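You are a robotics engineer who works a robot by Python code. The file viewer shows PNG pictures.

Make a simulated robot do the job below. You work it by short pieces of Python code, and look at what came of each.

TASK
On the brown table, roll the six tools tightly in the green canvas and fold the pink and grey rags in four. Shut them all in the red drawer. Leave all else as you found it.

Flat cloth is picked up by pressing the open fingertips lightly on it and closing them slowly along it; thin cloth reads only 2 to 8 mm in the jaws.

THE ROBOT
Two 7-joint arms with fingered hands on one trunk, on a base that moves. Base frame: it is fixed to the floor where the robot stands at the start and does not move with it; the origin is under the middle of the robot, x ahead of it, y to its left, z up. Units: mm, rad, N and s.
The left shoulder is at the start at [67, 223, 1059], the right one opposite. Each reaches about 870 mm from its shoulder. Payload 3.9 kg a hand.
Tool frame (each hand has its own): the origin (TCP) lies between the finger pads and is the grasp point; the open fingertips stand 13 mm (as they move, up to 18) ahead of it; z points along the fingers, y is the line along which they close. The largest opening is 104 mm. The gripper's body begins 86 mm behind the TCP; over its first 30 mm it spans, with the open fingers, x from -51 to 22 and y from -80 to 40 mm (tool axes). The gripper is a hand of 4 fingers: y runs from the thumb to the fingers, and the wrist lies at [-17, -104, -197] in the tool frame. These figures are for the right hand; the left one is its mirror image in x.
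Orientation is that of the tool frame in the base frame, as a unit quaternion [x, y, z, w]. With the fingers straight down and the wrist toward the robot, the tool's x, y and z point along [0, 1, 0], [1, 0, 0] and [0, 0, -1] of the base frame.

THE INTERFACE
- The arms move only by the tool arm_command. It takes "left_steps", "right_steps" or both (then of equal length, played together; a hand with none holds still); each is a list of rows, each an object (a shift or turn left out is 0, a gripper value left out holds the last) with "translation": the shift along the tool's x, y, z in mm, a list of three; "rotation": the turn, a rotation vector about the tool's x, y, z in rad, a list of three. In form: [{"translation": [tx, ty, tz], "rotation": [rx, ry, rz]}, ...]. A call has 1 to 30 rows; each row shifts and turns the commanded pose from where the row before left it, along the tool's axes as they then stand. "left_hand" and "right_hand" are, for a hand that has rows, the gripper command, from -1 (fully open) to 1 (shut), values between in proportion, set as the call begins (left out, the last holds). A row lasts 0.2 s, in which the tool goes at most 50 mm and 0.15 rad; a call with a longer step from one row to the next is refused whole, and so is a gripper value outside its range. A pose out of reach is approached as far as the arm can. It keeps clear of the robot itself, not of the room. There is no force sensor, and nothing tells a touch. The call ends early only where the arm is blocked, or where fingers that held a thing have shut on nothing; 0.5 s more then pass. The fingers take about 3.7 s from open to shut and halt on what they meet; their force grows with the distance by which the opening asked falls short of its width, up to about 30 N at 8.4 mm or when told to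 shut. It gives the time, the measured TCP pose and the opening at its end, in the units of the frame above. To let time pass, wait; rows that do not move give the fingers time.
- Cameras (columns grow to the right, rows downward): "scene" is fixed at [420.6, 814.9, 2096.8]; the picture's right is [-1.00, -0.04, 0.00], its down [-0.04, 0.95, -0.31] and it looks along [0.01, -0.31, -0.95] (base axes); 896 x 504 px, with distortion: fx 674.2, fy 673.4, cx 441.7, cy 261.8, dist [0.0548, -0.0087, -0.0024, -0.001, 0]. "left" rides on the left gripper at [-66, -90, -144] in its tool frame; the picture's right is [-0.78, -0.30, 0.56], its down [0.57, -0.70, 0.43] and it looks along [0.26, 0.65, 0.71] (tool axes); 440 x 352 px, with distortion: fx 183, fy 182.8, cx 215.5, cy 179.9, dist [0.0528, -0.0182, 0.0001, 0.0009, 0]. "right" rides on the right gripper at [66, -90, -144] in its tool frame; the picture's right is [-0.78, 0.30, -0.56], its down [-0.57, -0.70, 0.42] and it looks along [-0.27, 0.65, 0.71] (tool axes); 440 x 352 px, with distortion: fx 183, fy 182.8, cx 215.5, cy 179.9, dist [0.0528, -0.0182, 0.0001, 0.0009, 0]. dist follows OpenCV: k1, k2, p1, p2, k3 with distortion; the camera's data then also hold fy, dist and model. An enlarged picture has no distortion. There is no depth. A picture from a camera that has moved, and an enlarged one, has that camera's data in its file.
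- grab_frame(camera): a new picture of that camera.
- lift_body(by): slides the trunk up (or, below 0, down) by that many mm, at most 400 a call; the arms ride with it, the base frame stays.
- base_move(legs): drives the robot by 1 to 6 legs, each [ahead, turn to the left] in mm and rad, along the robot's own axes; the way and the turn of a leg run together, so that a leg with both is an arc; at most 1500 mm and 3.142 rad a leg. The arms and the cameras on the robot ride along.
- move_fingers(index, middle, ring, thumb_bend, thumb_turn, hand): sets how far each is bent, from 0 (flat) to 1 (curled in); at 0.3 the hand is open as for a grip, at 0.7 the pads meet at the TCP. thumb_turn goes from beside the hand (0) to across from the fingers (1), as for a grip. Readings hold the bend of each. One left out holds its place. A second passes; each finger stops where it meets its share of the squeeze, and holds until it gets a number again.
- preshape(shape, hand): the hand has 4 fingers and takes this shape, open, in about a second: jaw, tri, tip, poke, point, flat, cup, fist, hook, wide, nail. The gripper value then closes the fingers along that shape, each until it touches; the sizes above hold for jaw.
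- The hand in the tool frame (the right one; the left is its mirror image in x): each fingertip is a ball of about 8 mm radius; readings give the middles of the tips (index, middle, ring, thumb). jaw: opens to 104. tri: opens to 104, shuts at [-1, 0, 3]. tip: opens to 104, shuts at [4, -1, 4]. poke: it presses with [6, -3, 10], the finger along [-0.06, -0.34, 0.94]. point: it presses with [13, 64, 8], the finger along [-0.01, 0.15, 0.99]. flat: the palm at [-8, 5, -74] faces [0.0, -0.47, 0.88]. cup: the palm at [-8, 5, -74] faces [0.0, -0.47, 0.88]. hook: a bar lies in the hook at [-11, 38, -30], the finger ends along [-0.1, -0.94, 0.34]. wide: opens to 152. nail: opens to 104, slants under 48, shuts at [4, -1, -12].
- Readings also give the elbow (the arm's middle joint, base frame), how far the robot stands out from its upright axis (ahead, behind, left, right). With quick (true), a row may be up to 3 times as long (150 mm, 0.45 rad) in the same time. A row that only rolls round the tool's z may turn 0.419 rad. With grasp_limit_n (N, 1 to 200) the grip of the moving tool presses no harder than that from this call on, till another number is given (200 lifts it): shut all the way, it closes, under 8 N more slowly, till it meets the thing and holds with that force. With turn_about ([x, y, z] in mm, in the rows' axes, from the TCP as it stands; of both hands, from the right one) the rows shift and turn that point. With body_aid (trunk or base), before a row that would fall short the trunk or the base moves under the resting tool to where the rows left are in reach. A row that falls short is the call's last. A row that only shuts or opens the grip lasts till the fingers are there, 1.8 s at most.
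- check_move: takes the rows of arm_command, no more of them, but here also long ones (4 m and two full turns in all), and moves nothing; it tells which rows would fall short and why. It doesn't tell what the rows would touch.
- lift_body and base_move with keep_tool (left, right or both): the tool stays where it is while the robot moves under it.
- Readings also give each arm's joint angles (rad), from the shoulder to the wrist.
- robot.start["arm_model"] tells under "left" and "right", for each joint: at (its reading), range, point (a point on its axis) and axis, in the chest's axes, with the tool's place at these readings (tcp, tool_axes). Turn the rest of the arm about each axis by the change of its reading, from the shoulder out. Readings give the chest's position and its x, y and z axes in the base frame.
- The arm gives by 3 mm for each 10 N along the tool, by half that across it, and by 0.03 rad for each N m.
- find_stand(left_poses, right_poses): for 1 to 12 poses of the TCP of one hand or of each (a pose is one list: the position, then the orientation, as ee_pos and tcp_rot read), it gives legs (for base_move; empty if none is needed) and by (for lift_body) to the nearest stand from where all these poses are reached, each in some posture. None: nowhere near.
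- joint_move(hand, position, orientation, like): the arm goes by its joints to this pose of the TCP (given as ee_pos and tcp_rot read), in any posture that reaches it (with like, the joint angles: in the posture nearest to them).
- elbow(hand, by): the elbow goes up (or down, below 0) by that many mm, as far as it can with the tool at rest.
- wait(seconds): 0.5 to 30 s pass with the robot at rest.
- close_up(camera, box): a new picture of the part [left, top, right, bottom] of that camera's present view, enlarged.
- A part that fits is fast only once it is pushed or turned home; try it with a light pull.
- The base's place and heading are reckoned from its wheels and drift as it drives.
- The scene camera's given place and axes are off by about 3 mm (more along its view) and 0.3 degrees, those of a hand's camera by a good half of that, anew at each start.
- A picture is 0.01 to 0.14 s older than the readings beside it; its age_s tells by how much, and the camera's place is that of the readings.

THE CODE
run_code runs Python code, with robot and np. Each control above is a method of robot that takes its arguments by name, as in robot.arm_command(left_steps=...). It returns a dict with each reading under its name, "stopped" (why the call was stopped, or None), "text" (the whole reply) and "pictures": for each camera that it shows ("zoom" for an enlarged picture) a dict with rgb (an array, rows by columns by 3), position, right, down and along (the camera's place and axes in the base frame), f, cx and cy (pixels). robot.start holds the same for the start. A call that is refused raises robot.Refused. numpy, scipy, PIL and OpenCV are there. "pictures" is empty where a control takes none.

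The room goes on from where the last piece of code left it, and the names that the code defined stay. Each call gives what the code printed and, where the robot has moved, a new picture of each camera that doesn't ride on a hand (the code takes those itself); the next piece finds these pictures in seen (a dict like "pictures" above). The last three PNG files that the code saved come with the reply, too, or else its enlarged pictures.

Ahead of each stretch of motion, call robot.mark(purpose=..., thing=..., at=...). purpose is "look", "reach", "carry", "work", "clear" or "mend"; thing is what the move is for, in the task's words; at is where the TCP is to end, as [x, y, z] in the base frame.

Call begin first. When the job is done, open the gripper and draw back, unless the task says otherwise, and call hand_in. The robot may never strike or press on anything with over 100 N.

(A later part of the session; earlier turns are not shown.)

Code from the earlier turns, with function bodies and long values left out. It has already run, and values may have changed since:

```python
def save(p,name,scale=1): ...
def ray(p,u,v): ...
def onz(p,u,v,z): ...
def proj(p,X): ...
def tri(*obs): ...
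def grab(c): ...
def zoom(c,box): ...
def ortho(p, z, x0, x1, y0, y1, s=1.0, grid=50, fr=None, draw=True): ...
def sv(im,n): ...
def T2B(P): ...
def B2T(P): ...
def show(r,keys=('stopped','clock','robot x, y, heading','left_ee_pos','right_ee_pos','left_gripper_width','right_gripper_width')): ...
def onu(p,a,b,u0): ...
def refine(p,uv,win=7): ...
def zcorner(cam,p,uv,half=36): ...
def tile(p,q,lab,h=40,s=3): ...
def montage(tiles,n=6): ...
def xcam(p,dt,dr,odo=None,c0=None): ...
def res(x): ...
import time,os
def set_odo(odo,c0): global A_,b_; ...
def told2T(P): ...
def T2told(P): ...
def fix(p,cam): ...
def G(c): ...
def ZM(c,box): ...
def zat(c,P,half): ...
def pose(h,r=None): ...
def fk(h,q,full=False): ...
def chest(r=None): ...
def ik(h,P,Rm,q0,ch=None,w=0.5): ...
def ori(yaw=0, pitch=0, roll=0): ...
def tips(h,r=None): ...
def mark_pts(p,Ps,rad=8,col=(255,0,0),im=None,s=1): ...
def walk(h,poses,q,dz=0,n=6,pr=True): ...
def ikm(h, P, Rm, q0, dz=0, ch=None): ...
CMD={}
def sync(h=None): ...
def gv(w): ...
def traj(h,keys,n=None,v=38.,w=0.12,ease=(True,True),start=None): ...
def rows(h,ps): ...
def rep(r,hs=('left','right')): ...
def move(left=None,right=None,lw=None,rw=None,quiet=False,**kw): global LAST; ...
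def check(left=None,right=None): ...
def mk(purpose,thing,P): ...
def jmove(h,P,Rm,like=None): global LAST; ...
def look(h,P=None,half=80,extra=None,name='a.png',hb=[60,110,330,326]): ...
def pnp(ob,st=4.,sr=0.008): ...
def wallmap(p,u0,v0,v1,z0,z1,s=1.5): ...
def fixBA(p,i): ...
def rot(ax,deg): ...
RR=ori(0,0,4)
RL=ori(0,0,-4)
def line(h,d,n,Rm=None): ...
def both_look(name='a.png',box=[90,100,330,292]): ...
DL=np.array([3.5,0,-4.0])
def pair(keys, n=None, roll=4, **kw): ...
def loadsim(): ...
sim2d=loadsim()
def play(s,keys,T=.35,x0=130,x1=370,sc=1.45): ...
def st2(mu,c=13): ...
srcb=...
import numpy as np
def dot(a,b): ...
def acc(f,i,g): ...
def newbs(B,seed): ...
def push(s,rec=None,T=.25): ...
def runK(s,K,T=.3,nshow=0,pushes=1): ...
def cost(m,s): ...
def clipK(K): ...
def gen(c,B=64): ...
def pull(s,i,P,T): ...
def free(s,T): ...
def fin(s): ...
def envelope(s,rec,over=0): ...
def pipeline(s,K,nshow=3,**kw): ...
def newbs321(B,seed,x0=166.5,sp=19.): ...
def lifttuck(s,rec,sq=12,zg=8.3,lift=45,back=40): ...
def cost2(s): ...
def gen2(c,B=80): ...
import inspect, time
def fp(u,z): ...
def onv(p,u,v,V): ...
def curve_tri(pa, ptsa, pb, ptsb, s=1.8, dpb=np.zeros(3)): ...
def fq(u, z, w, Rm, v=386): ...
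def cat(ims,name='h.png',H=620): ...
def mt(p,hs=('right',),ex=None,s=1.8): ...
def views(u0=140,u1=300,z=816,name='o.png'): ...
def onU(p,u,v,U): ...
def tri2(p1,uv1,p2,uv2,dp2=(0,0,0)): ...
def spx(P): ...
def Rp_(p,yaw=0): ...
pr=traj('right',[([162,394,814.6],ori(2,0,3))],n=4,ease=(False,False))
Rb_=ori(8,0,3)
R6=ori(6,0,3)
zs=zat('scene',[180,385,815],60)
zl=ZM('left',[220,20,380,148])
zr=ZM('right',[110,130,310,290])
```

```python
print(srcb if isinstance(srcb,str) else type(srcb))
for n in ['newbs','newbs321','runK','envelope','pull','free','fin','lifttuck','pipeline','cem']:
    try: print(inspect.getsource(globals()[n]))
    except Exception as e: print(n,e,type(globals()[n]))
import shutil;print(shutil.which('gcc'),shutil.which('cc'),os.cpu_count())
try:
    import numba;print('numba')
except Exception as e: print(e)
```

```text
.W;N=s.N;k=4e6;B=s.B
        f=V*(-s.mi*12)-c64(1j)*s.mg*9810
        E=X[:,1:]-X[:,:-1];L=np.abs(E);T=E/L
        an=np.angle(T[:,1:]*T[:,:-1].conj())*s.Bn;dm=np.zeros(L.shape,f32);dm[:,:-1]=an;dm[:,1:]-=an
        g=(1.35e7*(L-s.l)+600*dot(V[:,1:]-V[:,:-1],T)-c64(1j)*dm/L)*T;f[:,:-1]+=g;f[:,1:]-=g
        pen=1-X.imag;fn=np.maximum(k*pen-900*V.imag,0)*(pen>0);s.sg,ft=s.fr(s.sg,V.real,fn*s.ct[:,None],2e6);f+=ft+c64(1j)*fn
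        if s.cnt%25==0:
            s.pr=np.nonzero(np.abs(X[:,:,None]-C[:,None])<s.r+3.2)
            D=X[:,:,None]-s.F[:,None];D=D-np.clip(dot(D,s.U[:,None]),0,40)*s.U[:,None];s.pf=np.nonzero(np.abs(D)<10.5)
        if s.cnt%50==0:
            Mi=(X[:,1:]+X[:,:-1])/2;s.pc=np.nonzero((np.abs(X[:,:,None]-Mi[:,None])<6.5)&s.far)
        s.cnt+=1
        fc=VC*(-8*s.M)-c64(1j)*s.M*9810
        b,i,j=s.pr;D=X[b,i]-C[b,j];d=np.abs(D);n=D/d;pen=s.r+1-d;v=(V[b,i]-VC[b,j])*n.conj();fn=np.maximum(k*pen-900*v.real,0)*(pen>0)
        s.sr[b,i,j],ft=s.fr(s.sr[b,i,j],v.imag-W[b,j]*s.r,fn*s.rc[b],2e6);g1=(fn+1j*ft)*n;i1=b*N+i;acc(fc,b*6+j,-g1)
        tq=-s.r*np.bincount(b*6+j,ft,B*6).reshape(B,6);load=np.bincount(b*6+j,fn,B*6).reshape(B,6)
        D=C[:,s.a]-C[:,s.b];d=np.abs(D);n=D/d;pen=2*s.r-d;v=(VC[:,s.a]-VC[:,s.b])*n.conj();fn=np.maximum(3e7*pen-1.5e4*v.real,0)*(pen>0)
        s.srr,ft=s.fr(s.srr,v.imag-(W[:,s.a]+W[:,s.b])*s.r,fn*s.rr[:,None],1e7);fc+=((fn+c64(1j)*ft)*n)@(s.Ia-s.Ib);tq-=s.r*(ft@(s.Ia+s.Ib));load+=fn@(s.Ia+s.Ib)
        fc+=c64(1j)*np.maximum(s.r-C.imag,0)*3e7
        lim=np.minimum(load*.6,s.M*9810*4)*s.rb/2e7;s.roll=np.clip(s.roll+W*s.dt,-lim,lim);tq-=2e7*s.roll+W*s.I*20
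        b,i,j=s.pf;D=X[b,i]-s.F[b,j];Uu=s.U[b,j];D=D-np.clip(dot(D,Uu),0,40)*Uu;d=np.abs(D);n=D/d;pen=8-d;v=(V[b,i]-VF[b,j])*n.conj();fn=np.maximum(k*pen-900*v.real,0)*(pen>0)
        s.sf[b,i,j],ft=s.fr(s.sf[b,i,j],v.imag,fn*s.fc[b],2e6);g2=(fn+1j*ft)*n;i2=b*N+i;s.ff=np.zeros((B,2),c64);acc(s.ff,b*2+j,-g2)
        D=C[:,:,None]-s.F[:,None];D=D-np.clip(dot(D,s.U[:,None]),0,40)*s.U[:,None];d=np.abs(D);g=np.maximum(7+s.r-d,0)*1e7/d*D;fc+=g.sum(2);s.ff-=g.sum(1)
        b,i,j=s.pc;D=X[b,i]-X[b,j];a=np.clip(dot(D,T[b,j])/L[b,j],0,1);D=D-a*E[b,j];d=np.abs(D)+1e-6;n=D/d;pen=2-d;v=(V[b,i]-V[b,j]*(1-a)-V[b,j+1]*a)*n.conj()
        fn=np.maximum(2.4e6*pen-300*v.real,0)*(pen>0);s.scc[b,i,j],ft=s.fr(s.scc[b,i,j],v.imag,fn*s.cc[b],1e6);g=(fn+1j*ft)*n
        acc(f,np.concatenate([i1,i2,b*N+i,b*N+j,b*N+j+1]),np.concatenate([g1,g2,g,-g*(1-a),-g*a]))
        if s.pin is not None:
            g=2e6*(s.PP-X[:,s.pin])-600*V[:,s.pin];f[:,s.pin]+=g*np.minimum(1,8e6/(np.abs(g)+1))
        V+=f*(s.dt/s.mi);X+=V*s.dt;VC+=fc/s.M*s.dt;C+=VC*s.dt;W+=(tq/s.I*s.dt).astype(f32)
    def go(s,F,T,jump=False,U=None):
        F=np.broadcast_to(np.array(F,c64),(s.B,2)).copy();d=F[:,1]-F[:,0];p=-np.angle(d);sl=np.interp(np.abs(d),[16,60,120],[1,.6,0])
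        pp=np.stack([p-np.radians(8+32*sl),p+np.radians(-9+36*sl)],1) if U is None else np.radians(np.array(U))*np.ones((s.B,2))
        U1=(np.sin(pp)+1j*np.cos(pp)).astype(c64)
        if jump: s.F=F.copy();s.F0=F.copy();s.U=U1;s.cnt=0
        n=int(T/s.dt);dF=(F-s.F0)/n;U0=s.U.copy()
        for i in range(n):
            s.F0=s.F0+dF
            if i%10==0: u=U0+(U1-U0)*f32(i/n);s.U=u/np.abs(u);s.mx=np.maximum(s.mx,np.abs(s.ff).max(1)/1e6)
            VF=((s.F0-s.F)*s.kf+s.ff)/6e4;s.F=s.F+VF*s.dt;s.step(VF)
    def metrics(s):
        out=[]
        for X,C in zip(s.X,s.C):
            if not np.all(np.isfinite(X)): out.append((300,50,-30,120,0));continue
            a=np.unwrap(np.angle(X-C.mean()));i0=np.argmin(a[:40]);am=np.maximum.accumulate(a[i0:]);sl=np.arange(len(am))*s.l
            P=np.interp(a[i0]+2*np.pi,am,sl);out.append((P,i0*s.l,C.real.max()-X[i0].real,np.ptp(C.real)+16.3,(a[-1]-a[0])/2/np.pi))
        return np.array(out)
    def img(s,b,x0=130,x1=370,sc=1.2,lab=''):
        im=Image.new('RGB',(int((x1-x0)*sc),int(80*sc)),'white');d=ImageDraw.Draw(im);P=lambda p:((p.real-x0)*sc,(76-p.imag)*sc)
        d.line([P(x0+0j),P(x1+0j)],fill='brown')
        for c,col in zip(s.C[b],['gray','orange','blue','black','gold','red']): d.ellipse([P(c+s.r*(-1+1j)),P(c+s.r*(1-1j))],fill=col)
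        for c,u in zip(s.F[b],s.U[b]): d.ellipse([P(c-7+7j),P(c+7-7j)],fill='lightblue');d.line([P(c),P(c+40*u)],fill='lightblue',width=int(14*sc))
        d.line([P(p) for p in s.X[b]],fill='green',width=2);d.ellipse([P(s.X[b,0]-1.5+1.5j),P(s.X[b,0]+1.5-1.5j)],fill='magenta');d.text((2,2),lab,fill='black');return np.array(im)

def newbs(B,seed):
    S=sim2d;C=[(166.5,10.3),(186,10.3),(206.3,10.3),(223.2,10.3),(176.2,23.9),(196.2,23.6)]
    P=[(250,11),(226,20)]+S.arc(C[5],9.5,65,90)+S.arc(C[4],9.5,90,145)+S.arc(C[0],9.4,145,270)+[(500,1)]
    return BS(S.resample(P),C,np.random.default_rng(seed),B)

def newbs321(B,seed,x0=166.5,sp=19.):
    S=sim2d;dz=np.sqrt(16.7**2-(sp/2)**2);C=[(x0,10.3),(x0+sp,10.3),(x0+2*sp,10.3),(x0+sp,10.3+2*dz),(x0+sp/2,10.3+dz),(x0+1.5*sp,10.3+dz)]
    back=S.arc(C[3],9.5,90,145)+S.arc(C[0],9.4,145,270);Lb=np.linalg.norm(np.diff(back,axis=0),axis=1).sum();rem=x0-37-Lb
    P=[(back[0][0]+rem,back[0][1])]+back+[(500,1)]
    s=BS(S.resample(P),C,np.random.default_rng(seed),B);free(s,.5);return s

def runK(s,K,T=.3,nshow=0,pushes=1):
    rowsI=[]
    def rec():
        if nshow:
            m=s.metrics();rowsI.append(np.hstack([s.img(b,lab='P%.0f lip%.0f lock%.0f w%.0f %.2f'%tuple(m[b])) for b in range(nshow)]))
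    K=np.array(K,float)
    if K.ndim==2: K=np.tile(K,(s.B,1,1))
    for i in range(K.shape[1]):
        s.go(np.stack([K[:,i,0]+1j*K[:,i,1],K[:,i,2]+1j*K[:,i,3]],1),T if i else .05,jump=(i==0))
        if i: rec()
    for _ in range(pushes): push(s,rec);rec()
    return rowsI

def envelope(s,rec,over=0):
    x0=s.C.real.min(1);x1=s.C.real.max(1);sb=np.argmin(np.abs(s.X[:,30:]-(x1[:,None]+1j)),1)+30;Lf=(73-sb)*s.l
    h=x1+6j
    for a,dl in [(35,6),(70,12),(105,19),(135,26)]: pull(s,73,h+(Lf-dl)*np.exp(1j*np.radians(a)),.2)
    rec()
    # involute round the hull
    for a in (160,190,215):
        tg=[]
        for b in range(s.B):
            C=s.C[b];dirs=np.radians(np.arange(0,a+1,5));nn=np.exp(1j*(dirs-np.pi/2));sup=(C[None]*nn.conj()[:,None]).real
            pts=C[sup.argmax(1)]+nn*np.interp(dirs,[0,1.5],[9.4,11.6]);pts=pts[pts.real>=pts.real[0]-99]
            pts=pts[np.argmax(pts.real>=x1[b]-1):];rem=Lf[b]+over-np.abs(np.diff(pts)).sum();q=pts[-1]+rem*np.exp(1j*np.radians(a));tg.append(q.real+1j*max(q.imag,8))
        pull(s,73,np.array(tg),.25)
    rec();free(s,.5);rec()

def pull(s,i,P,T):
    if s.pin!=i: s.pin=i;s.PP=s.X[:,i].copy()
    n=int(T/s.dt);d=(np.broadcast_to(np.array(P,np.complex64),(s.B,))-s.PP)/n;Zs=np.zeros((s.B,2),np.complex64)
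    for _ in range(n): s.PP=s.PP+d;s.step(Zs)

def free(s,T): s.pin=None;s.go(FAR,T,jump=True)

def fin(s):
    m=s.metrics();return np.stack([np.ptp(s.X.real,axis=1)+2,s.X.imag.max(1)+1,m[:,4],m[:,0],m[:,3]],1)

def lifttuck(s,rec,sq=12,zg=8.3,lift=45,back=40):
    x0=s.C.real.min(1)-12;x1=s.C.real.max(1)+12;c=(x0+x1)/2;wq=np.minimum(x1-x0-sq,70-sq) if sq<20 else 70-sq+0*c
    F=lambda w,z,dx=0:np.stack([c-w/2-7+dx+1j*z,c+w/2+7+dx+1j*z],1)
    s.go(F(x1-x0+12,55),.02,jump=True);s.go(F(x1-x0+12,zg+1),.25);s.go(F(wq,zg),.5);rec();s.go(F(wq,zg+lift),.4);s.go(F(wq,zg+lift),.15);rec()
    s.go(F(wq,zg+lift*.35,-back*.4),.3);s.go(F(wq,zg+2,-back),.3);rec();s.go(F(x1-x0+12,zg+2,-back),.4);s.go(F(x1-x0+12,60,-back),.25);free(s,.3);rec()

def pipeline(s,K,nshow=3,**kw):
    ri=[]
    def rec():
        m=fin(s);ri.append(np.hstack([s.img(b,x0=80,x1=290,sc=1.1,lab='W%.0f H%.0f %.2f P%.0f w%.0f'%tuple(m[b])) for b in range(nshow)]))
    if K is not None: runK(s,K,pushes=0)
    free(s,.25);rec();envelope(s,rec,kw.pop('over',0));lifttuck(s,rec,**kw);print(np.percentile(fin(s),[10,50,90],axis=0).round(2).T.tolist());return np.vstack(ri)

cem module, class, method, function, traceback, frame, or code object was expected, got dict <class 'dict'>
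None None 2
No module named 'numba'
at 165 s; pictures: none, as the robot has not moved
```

```python
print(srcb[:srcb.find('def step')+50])
z2=ZM('right',[200,190,310,278]); z1=ZM('left',[270,25,350,89])
cat([mt(z1),mt(z2)])
zs=zat('scene',[180,330,815],40);save(zs,'o.png')
```

```text
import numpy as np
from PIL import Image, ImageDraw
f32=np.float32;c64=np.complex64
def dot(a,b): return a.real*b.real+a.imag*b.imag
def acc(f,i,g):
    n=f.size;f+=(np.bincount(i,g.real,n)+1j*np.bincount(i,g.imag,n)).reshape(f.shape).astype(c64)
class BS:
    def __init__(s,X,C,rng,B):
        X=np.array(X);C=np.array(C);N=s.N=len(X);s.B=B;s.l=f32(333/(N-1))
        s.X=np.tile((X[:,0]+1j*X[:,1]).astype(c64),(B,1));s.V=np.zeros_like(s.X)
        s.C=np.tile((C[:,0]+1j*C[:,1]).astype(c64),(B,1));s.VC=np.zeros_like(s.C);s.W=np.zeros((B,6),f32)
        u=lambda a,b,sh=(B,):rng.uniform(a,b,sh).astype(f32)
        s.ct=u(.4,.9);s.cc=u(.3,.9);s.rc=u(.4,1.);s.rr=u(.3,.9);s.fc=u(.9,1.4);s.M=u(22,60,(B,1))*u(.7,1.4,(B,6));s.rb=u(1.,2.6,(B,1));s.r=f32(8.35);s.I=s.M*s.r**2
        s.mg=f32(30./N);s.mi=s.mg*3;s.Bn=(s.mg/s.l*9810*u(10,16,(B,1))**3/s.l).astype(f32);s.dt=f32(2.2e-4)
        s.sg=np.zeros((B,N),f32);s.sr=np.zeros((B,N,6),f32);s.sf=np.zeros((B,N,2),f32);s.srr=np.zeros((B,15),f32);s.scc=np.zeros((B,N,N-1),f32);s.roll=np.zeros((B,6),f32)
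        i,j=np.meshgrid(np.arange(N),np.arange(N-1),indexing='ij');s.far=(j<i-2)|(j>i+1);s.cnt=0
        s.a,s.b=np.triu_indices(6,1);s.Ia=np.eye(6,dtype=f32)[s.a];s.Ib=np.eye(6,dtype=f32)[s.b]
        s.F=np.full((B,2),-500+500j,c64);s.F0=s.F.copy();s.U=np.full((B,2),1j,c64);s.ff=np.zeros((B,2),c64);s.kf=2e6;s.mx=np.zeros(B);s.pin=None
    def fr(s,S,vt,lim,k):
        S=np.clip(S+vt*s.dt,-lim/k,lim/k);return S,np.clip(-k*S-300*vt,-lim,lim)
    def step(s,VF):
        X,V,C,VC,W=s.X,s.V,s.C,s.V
at 165 s; pictures: h.png, o.png
```

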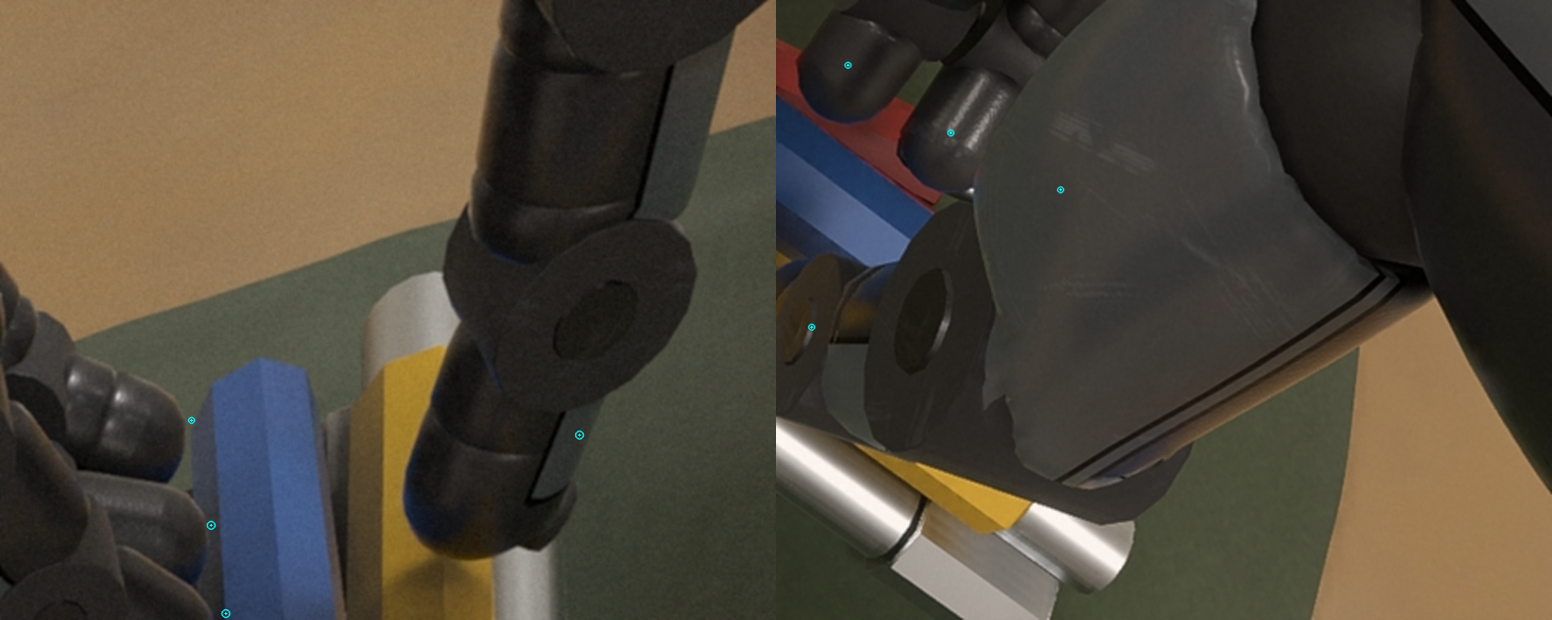

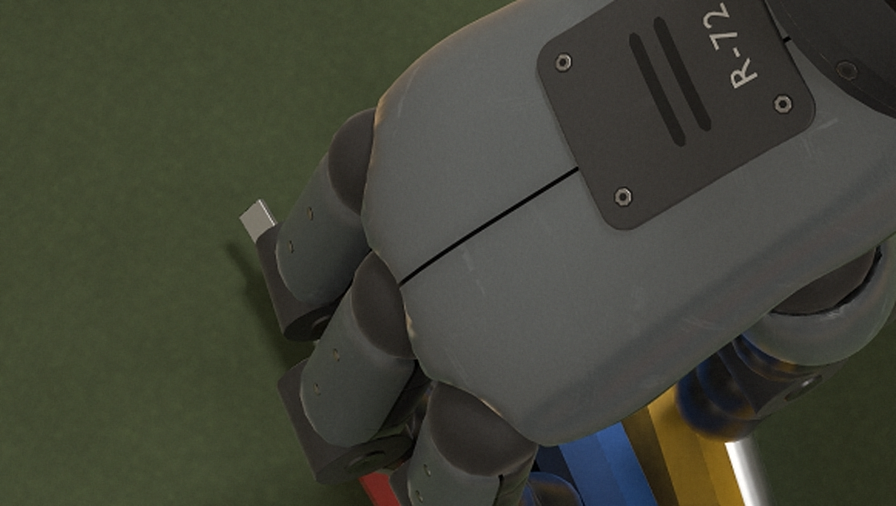

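```python
src2=srcb.replace("an=np.angle(T[:,1:]*T[:,:-1].conj())*s.Bn","an=(np.angle(T[:,1:]*T[:,:-1].conj())-s.rest)*s.Bn").replace("s.rr=u(.3,.9)","s.rr=u(.2,.45);s.rest=np.zeros(N-2,f32);s.rest[4]=-.6").replace("s.rb=u(1.,2.6,(B,1))","s.rb=u(.5,1.8,(B,1))")
g2={};exec(src2,g2);BS2=g2['BS']
def new42(B,seed,x0=144.5,edge=36):
    S=sim2d;sp=16.8;dz=14.6
    C=[(x0,10.3),(x0+sp,10.3),(x0+3*sp,10.3),(x0+2*sp,10.3),(x0+sp/2,10.3+dz),(x0+1.5*sp,10.3+dz)]
    back=S.arc(C[4],9.5,90,145)+S.arc(C[0],9.4,145,270);Lb=np.linalg.norm(np.diff(back,axis=0),axis=1).sum();rem=x0-edge-Lb
    P=[(back[0][0]+rem,back[0][1])]+back+[(500,1)]
    s=BS2(S.resample(P),C,np.random.default_rng(seed),B);free(s,.5);return s
def met(s):
    out=[]
    for X,C in zip(s.X,s.C):
        if not np.all(np.isfinite(X)): out.append((300,0,120,30));continue
        a=np.unwrap(np.angle(X-C.mean()));am=np.maximum.accumulate(a);sl=np.arange(len(a))*s.l
        a1=np.radians(150);s1=np.interp(a1,am,sl);s2=np.interp(a1+2*np.pi,am,sl);Po=s2-s1
        if am[-1]<a1+2*np.pi: Po=300
        out.append((Po,(a1+2*np.pi-a[0])/2/np.pi+(333-s2)/Po,np.ptp(C.real)+16.3,np.ptp(C.imag)+16.3))
    return np.array(out)
def runT(s,K,nshow=0,T=.22):
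    ri=[]
    def rec():
        if nshow:
            m=met(s);ri.append(np.hstack([s.img(b,x0=40,x1=270,sc=1.1,lab='P%.0f %.2f w%.0f h%.0f'%tuple(m[b])) for b in range(nshow)]))
    K=np.array(K,float)
    if K.ndim==2: K=np.tile(K,(s.B,1,1))
    rec()
    for i in range(K.shape[1]):
        pull(s,71,K[:,i,0]+1j*K[:,i,1],T)
        if i>=1: rec()
    free(s,.4);rec();return ri
t0=time.time();s0=new42(12,1);print(time.time()-t0,s0.N,s0.X[0,71])
import copy
outs=[]
for K in ([(320,85),(255,150),(195,163),(130,140),(85,85),(68,35),(62,8)],[(320,85),(255,158),(190,182),(120,160),(70,100),(48,40),(42,8)],[(320,85),(250,155),(165,175),(100,135),(62,70),(52,30),(50,8)]):
    s=copy.deepcopy(s0);ri=runT(s,K,2);print(np.percentile(met(s),[10,50,90],axis=0).round(2).T.tolist(),time.time()-t0);outs.append(np.vstack(ri))
sv(np.hstack(outs),'sim.png')
```

```text
1.5050139427185059 84 (320.7944+0.9991241j)
[[195.83, 200.09, 207.69], [1.57, 1.7, 1.73], [66.58, 68.89, 71.68], [30.73, 30.76, 32.23]] 9.236063957214355
[[192.0, 196.3, 300.0], [1.66, 1.69, 1.91], [51.92, 66.55, 69.34], [30.76, 30.8, 44.5]] 16.47581720352173
[[194.0, 200.31, 204.64], [1.58, 1.62, 1.74], [66.48, 69.15, 70.95], [30.76, 30.78, 30.81]] 22.990205764770508
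at 165 s; pictures: sim.png
```

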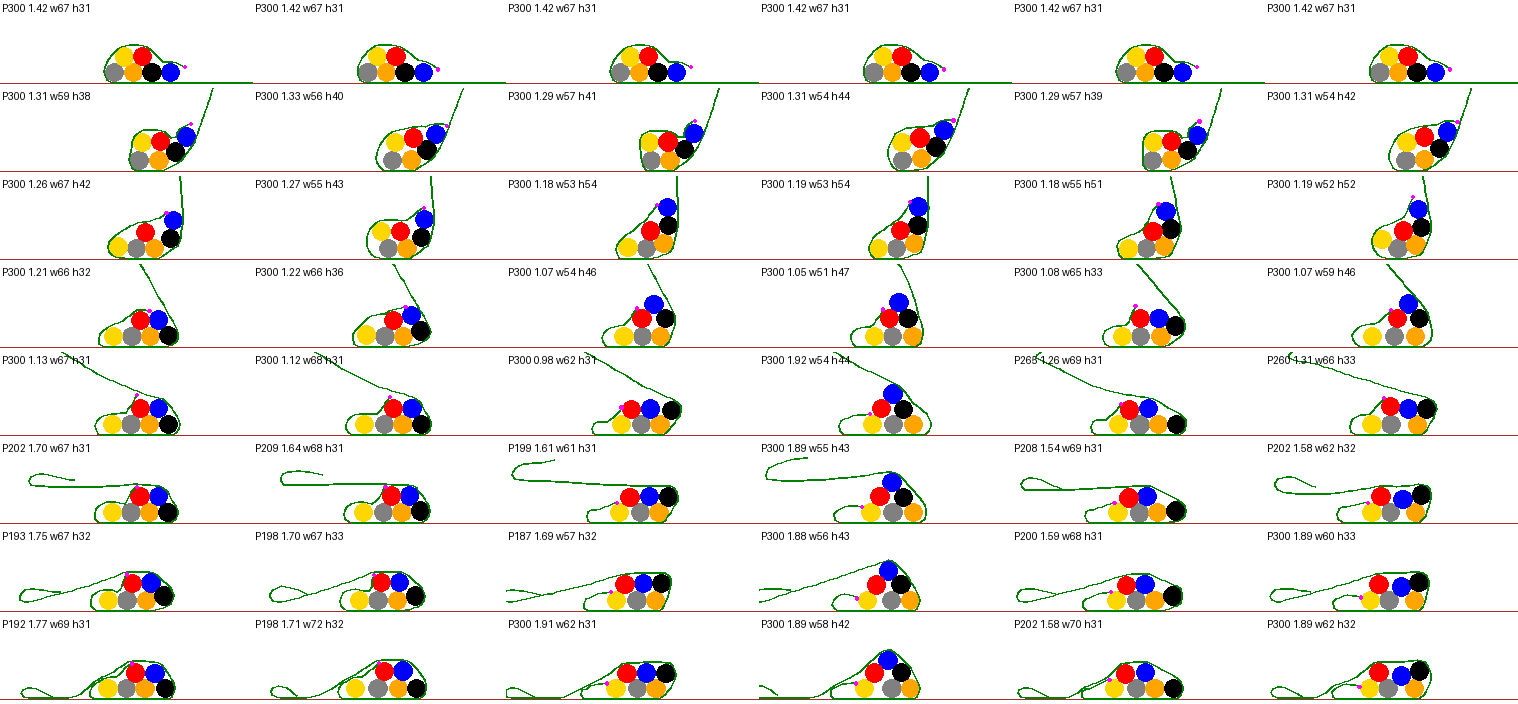

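```python
mk('mend','tools',[165,392,815])
pr=traj('right',[([164,380,852],R6),([168,388,850],R6),([170.5,392,838],R6)],n=8,ease=(True,False))
pr+=traj('right',[([171,393,814.8],R6)],n=3,start=pr[-1],ease=(False,True))
r=move(right=pr,rw=78)
pr=traj('right',[([165.5,393,814.8],ori(4.5,0,3))],n=5,ease=(False,False))
r=move(right=pr+[pr[-1]]*2,rw=42,grasp_limit_n=10)
zs=zat('scene',[180,385,815],60); zl=ZM('left',[220,20,380,148]); zr=ZM('right',[110,130,310,290])
sv(ortho(zs,816,110,260,290,460,4,grid=10),'o.png');cat([mt(zl),mt(zr)])
```

```text
t 167.7 stopped None
  right [170.  391.9 814.1] err [-1.  -1.1 -0.7] [ 0.  -0.3 -0. ] w 79.2 q [ 0.58  0.56 -1.16  1.87  0.14 -1.26  1.27] 
    tips [[214.4, 407.9, 811.0], [218.0, 385.9, 810.3], [219.3, 362.2, 811.9], [122.2, 388.2, 810.8]]
t 169.6 stopped None
  right [165.3 392.6 814.3] err [-0.2 -0.4 -0.5] [ 0.1 -0.3 -0. ] w 44.6 q [ 0.57  0.55 -1.16  1.88  0.12 -1.29  1.3 ] 
    tips [[194.9, 404.2, 812.3], [195.0, 384.3, 811.0], [197.6, 363.2, 812.7], [134.0, 390.4, 811.2]]
at 170 s; pictures: scene, o.png, h.png
```

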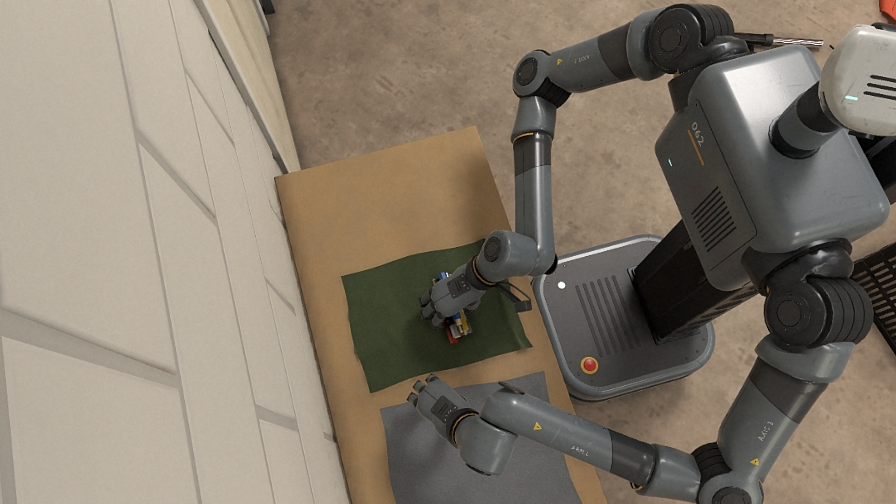

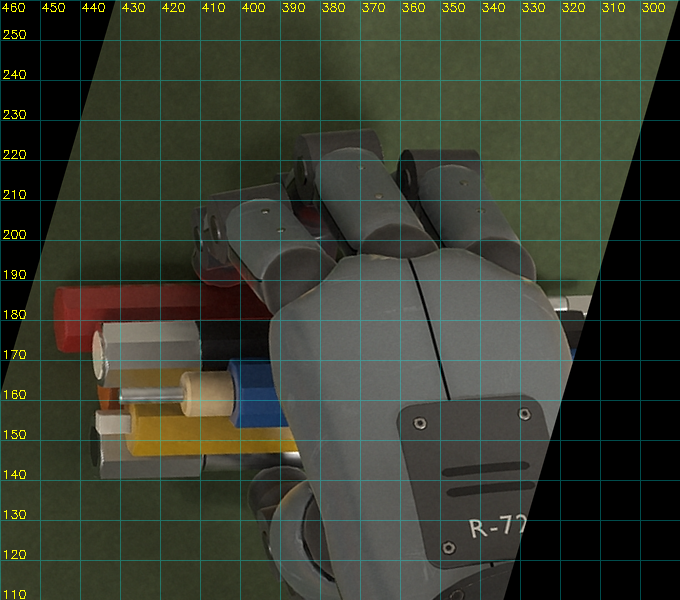

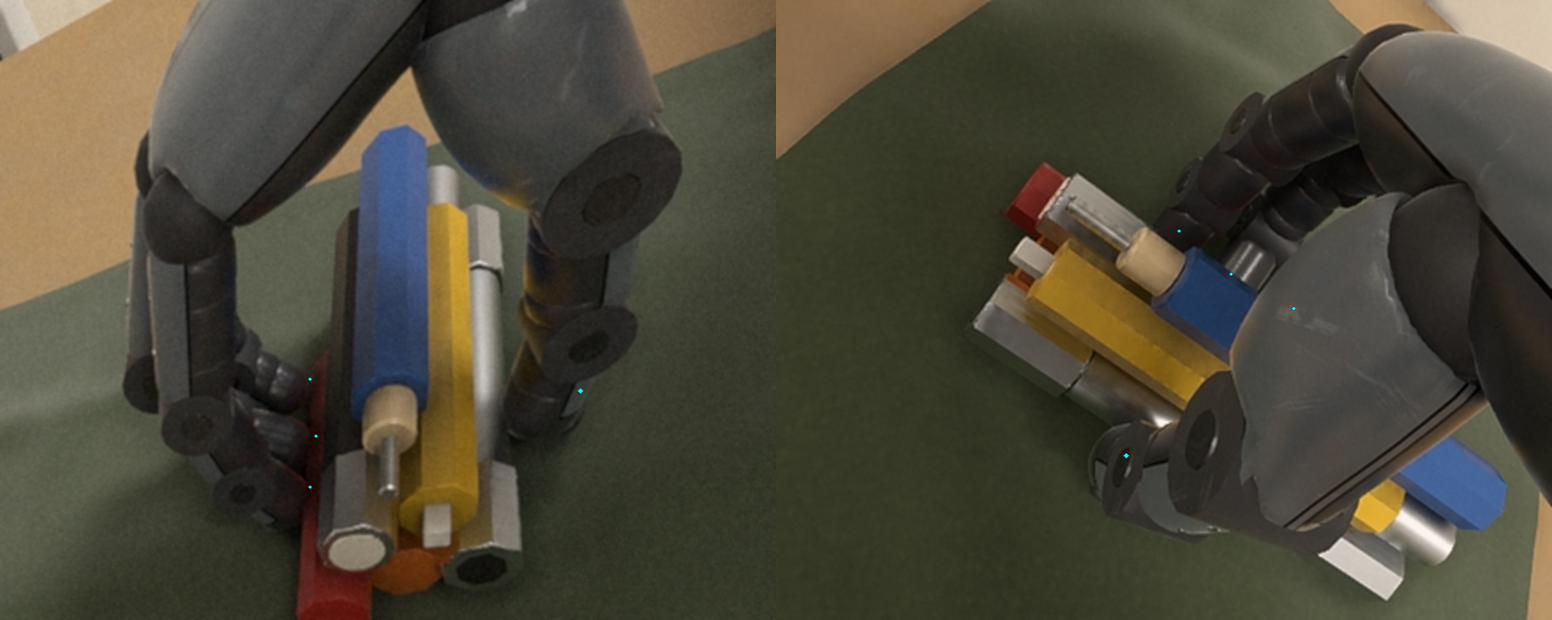

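```python
zl0=ZM('left',[270,60,360,148])
r=move(right=line('right',[1,0,0],2)+[CMD['right']]*0,rw=54)
zl1=ZM('left',[270,60,360,148])
zs=zat('scene',[180,385,815],60); zr=ZM('right',[110,130,310,290])
sv(ortho(zs,816,110,260,290,460,4,grid=10),'o.png');cat([mt(zl0),mt(zl1)])
```

```text
t 170.6 stopped None
  right [165.7 392.2 814.3] err [-0.8 -0.8 -0.5] [ 0.1 -0.3 -0. ] w 54.8 q [ 0.57  0.55 -1.16  1.87  0.12 -1.29  1.3 ] 
    tips [[200.0, 405.2, 811.2], [201.3, 384.7, 811.0], [202.4, 362.0, 812.6], [130.4, 389.5, 811.0]]
at 171 s; pictures: scene, o.png, h.png
```

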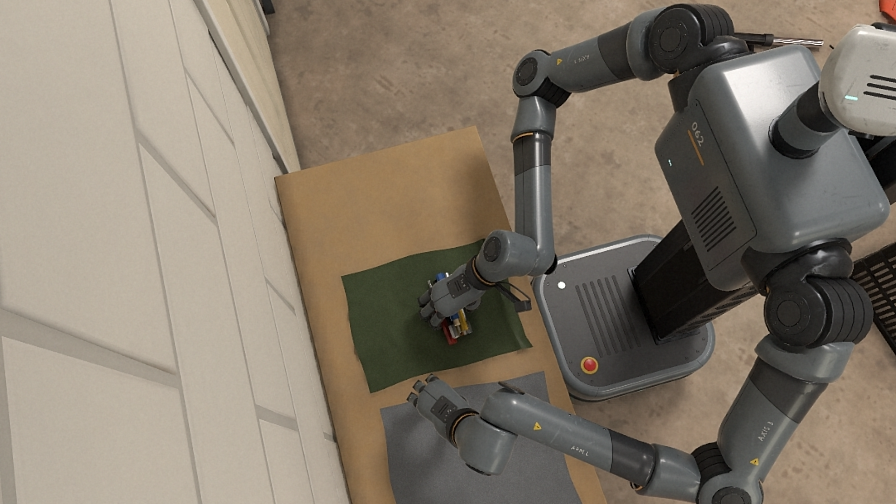

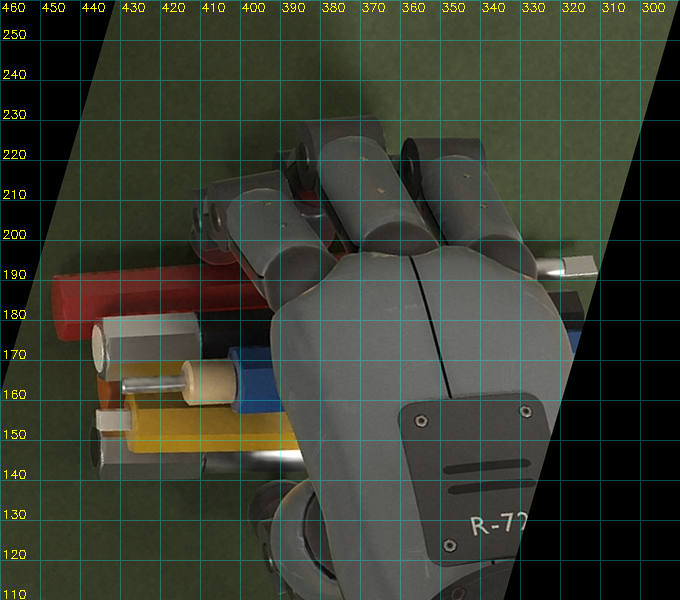

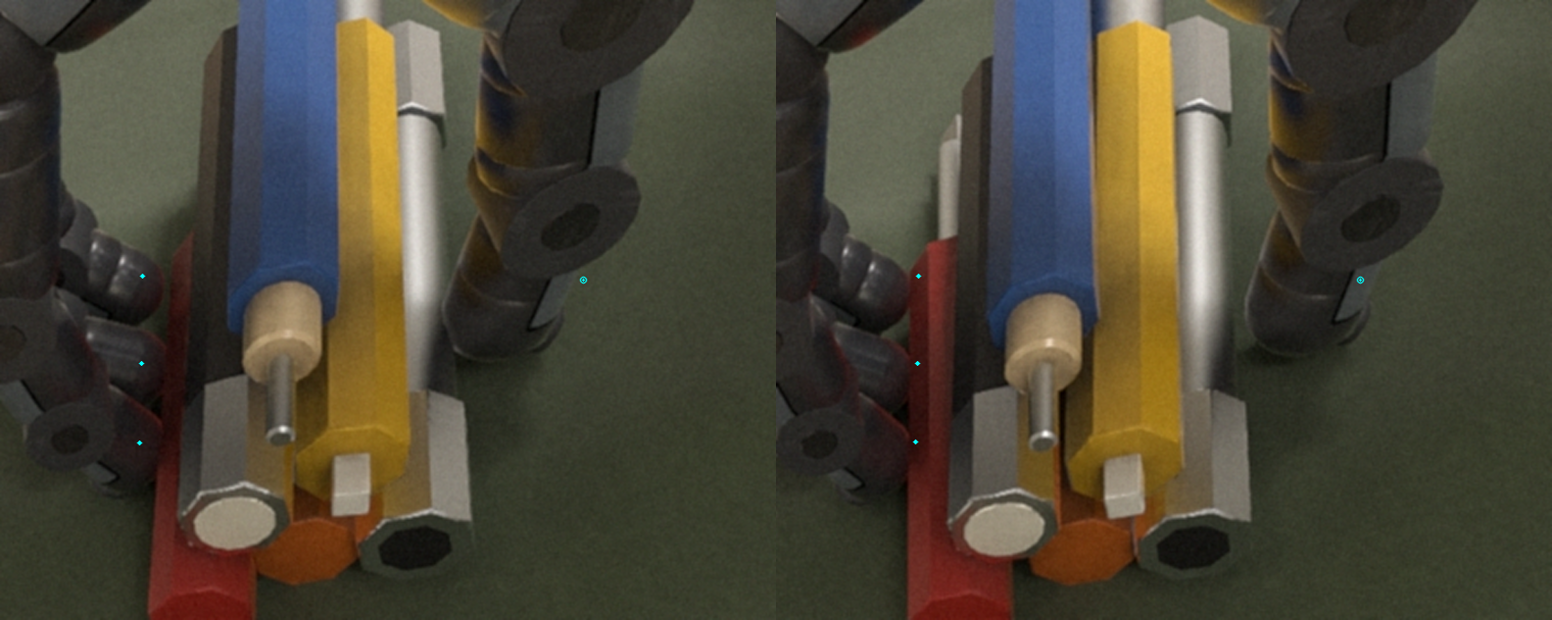

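```python
ps=zat('scene',[70,375,802],90); sv(ortho(ps,803,0,140,230,520,4,grid=10),'o.png')
pr_=G('right'); pl_=G('left'); cat([ortho(pr_,803,0,140,230,520,3,grid=10)],'o2.png',H=420)
```

```text
at 171 s; pictures: o.png, o2.png
```

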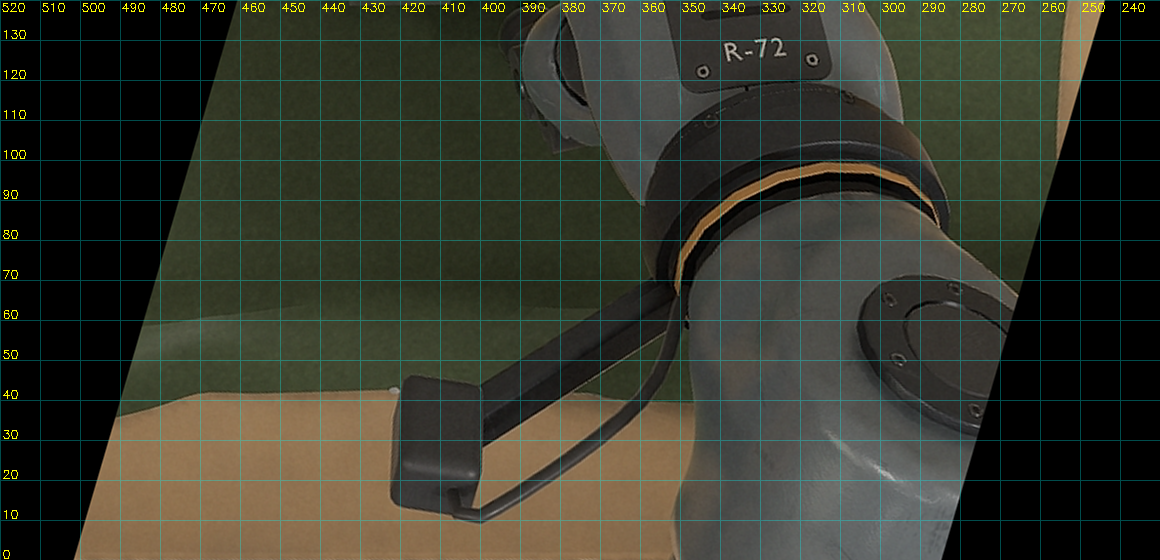

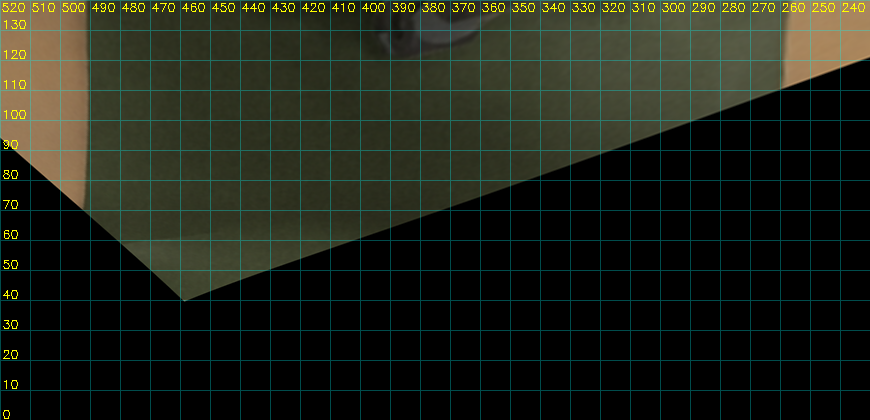

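```python
mk('clear','tools',[167,392,862])
r=move(right=line('right',[2,0,0],4)+traj('right',[([168.5,393,830],ori(4,0,3)),([166,388,862],ori(3,0,3))],n=3,ease=(True,False),start=(CMD['right'][0]+[2,0,0],CMD['right'][1])),rw=74)
mk('reach','green canvas',[68,285,826])
pr=traj('right',[([145,360,878],ori(2,0,4)),([90,300,865],RR),([68,285,828],RR)],n=10,ease=(False,True))
pl=traj('left',[([170,560,865],ori(-35,0,-4)),([95,520,862],ori(-10,0,-4)),(np.array([69,468,828])+DL,RL)],n=10)
r=move(left=pl,right=pr,lw=33,rw=33)
zs=zat('scene',[130,375,810],100); sv(ortho(zs,812,20,240,230,520,3.5,grid=10),'o.png')
b,a=both_look('h.png',[90,100,330,292])
```

```text
t 172.9 stopped None
  right [165.3 387.6 861.7] err [-0.7 -0.4 -0.3] [ 0.2 -0.4 -0. ] w 74.2 q [ 0.61  0.57 -1.11  1.99  0.18 -1.41  1.3 ] 
    tips [[209.9, 401.2, 858.9], [210.7, 379.0, 857.4], [211.5, 358.1, 860.1], [120.0, 384.9, 858.1]]
t 175.4 stopped None
  left [ 73.5 468.2 824.1] err [1.  0.2 0.1] [ 0.1 -0.1 -0.2] w 34.6 q [-0.06  0.54 -0.83  2.24 -0.19 -1.36  1.01] 
    tips [[97.2, 458.4, 820.2], [97.5, 478.8, 819.4], [99.0, 500.1, 822.1], [48.9, 468.7, 821.0]]
  right [ 67.  284.4 826.6] err [-1.  -0.6 -1.4] [-0.1 -0.4  0.3] w 32.7 q [ 0.23  0.94 -1.09  2.32 -0.02 -1.28  1.38] 
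    tips [[91.3, 293.7, 822.9], [90.6, 274.2, 822.1], [92.6, 252.9, 824.2], [42.6, 284.4, 823.9]]
at 175 s; pictures: scene, o.png, h.png
```

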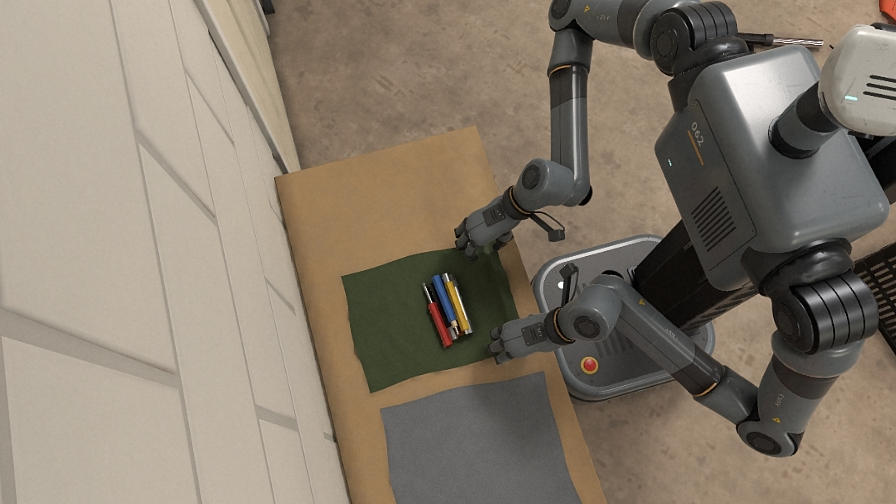

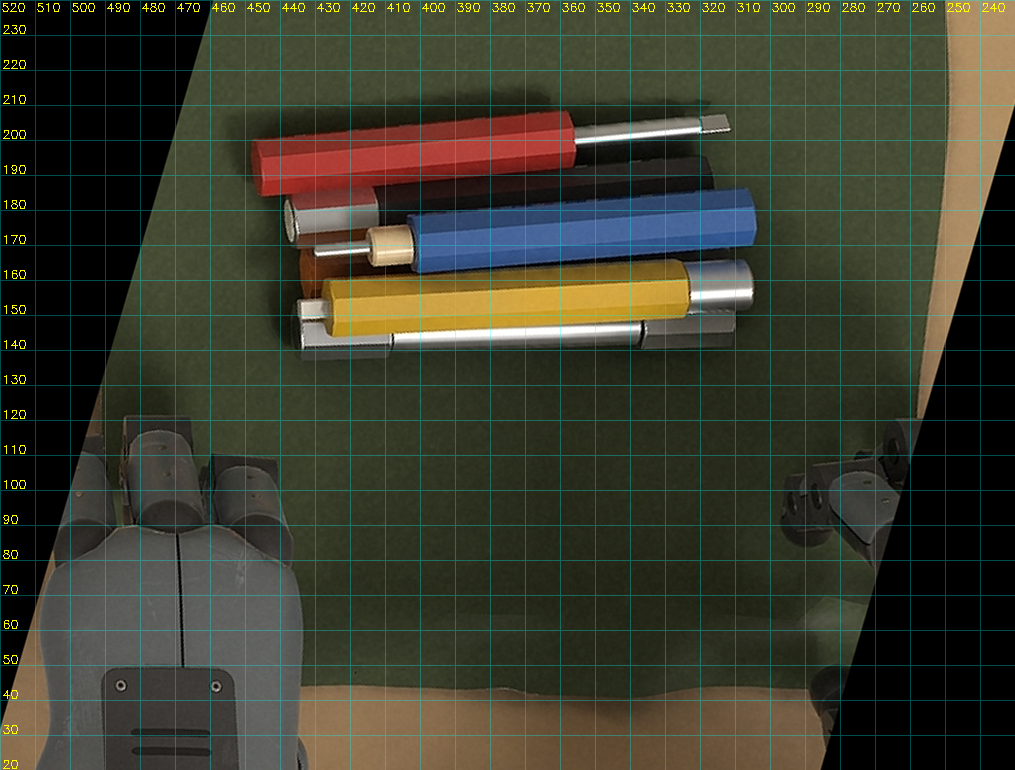

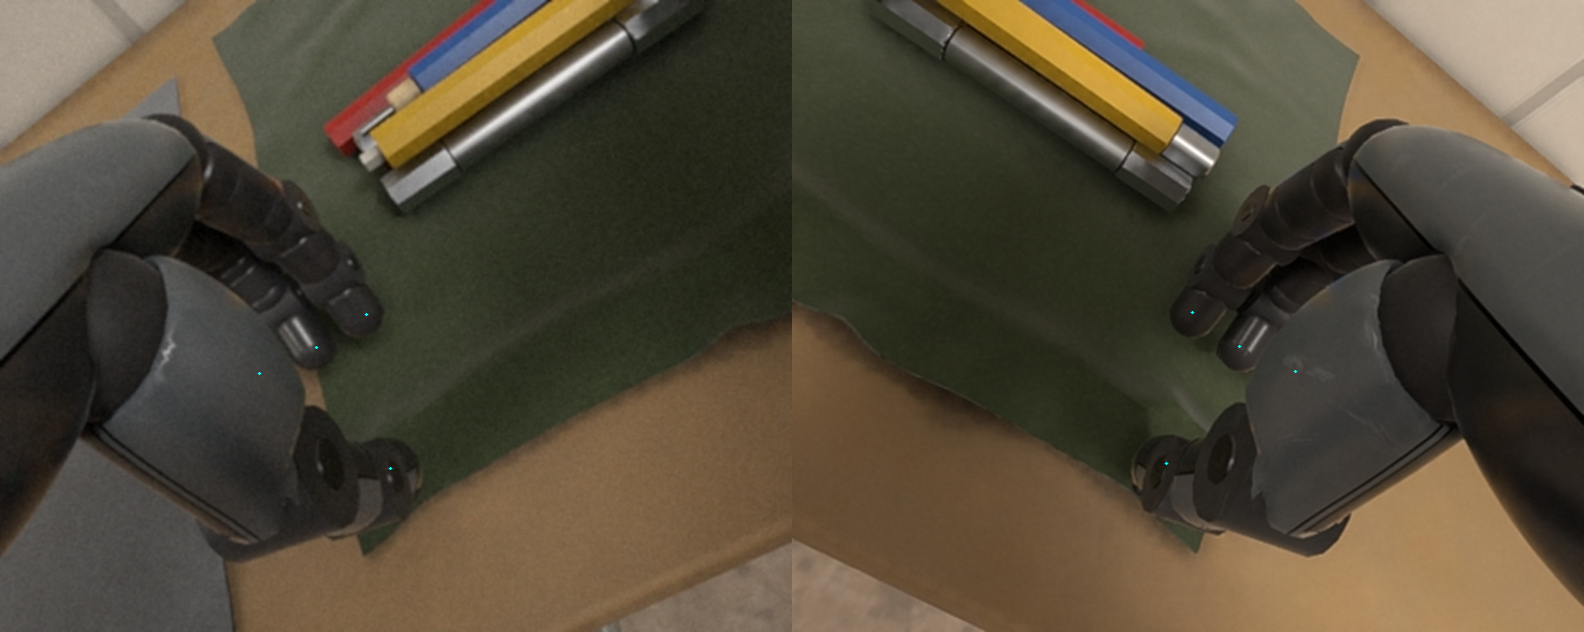

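```python
r=move(left=traj('left',[([75,468,807.8],RL)],n=3),right=traj('right',[([69.5,285,812.8],RR)],n=3))
r=move(left=line('left',[15,0,0],6)+[(CMD['left'][0]+[15,0,0],RL)],right=line('right',[15,0,0],6)+[(CMD['right'][0]+[15,0,0],RR)],lw=0,rw=0,grasp_limit_n=12)
for h in('left','right'): t=tips(h);print(np.linalg.norm(t[:3]-t[3],axis=1))
b,a=both_look('h.png',[130,140,290,268])
```

```text
t 176.4 stopped None
  left [ 76.3 468.6 809.4] err [1.3 0.6 1.6] [ 0.1 -0.2  0.2] w 34.6 q [-0.07  0.53 -0.84  2.19 -0.21 -1.31  1.02] 
    tips [[100.0, 459.0, 805.5], [100.1, 480.2, 806.3], [101.6, 500.6, 807.4], [51.7, 468.9, 806.3]]
  right [ 68.9 284.3 813.8] err [-0.6 -0.7  1. ] [-0.1 -0.4  0.3] w 32.7 q [ 0.22  0.92 -1.1   2.28 -0.04 -1.25  1.38] 
    tips [[93.2, 293.6, 810.1], [92.4, 274.1, 809.3], [94.4, 252.8, 811.4], [44.5, 284.3, 811.1]]
t 178.3 stopped None
  left [ 91.7 468.2 810.6] err [1.7 0.2 2.8] [ 0.1 -0.2  0.2] w 0.0 q [-0.03  0.52 -0.82  2.16 -0.18 -1.31  1.01] 
    tips [[96.7, 461.3, 806.8], [97.7, 479.2, 806.3], [92.9, 497.6, 807.4], [82.1, 467.4, 806.0]]
  right [ 83.9 284.8 814.3] err [-0.6 -0.2  1.5] [ 0.  -0.4  0.3] w 0.0 q [ 0.26  0.91 -1.08  2.24 -0.01 -1.24  1.37] 
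    tips [[87.1, 291.7, 810.6], [87.1, 273.9, 809.9], [84.2, 256.0, 811.7], [71.5, 284.9, 809.5]]
[15.865 19.606 32.099]
[17.025 19.038 31.571]
at 178 s; pictures: scene, h.png
```

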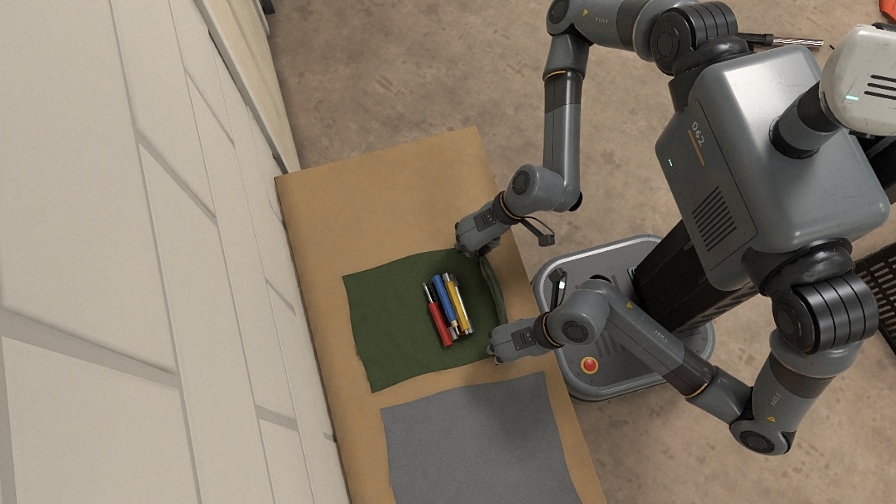

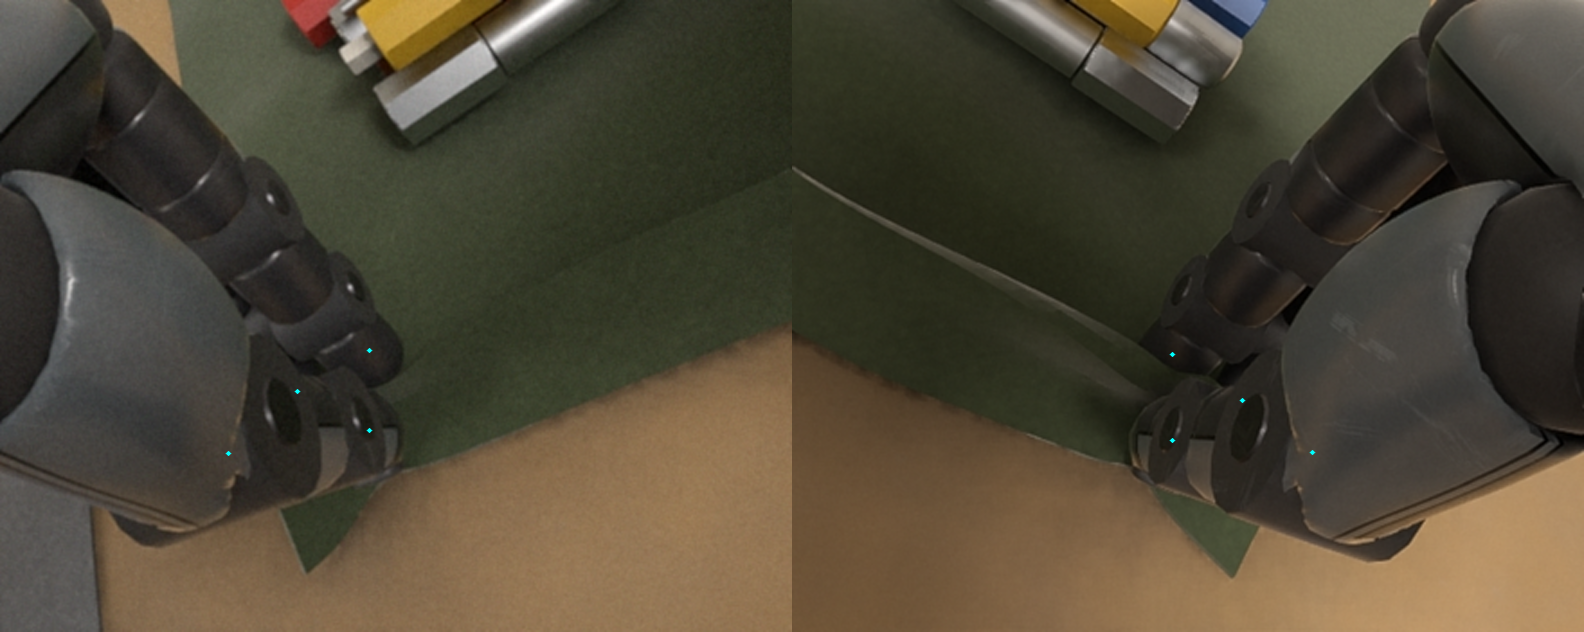

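```python
zs=zat('scene',[90,400,810],70); sv(ortho(zs,815,20,160,260,520,4,grid=10),'o.png')
a=ZM('left',[200,170,300,250]); b=ZM('right',[20,80,200,224])
cat([mt(a,('left',)),mt(b,('left',))])
```

```text
at 178 s; pictures: o.png, h.png
```

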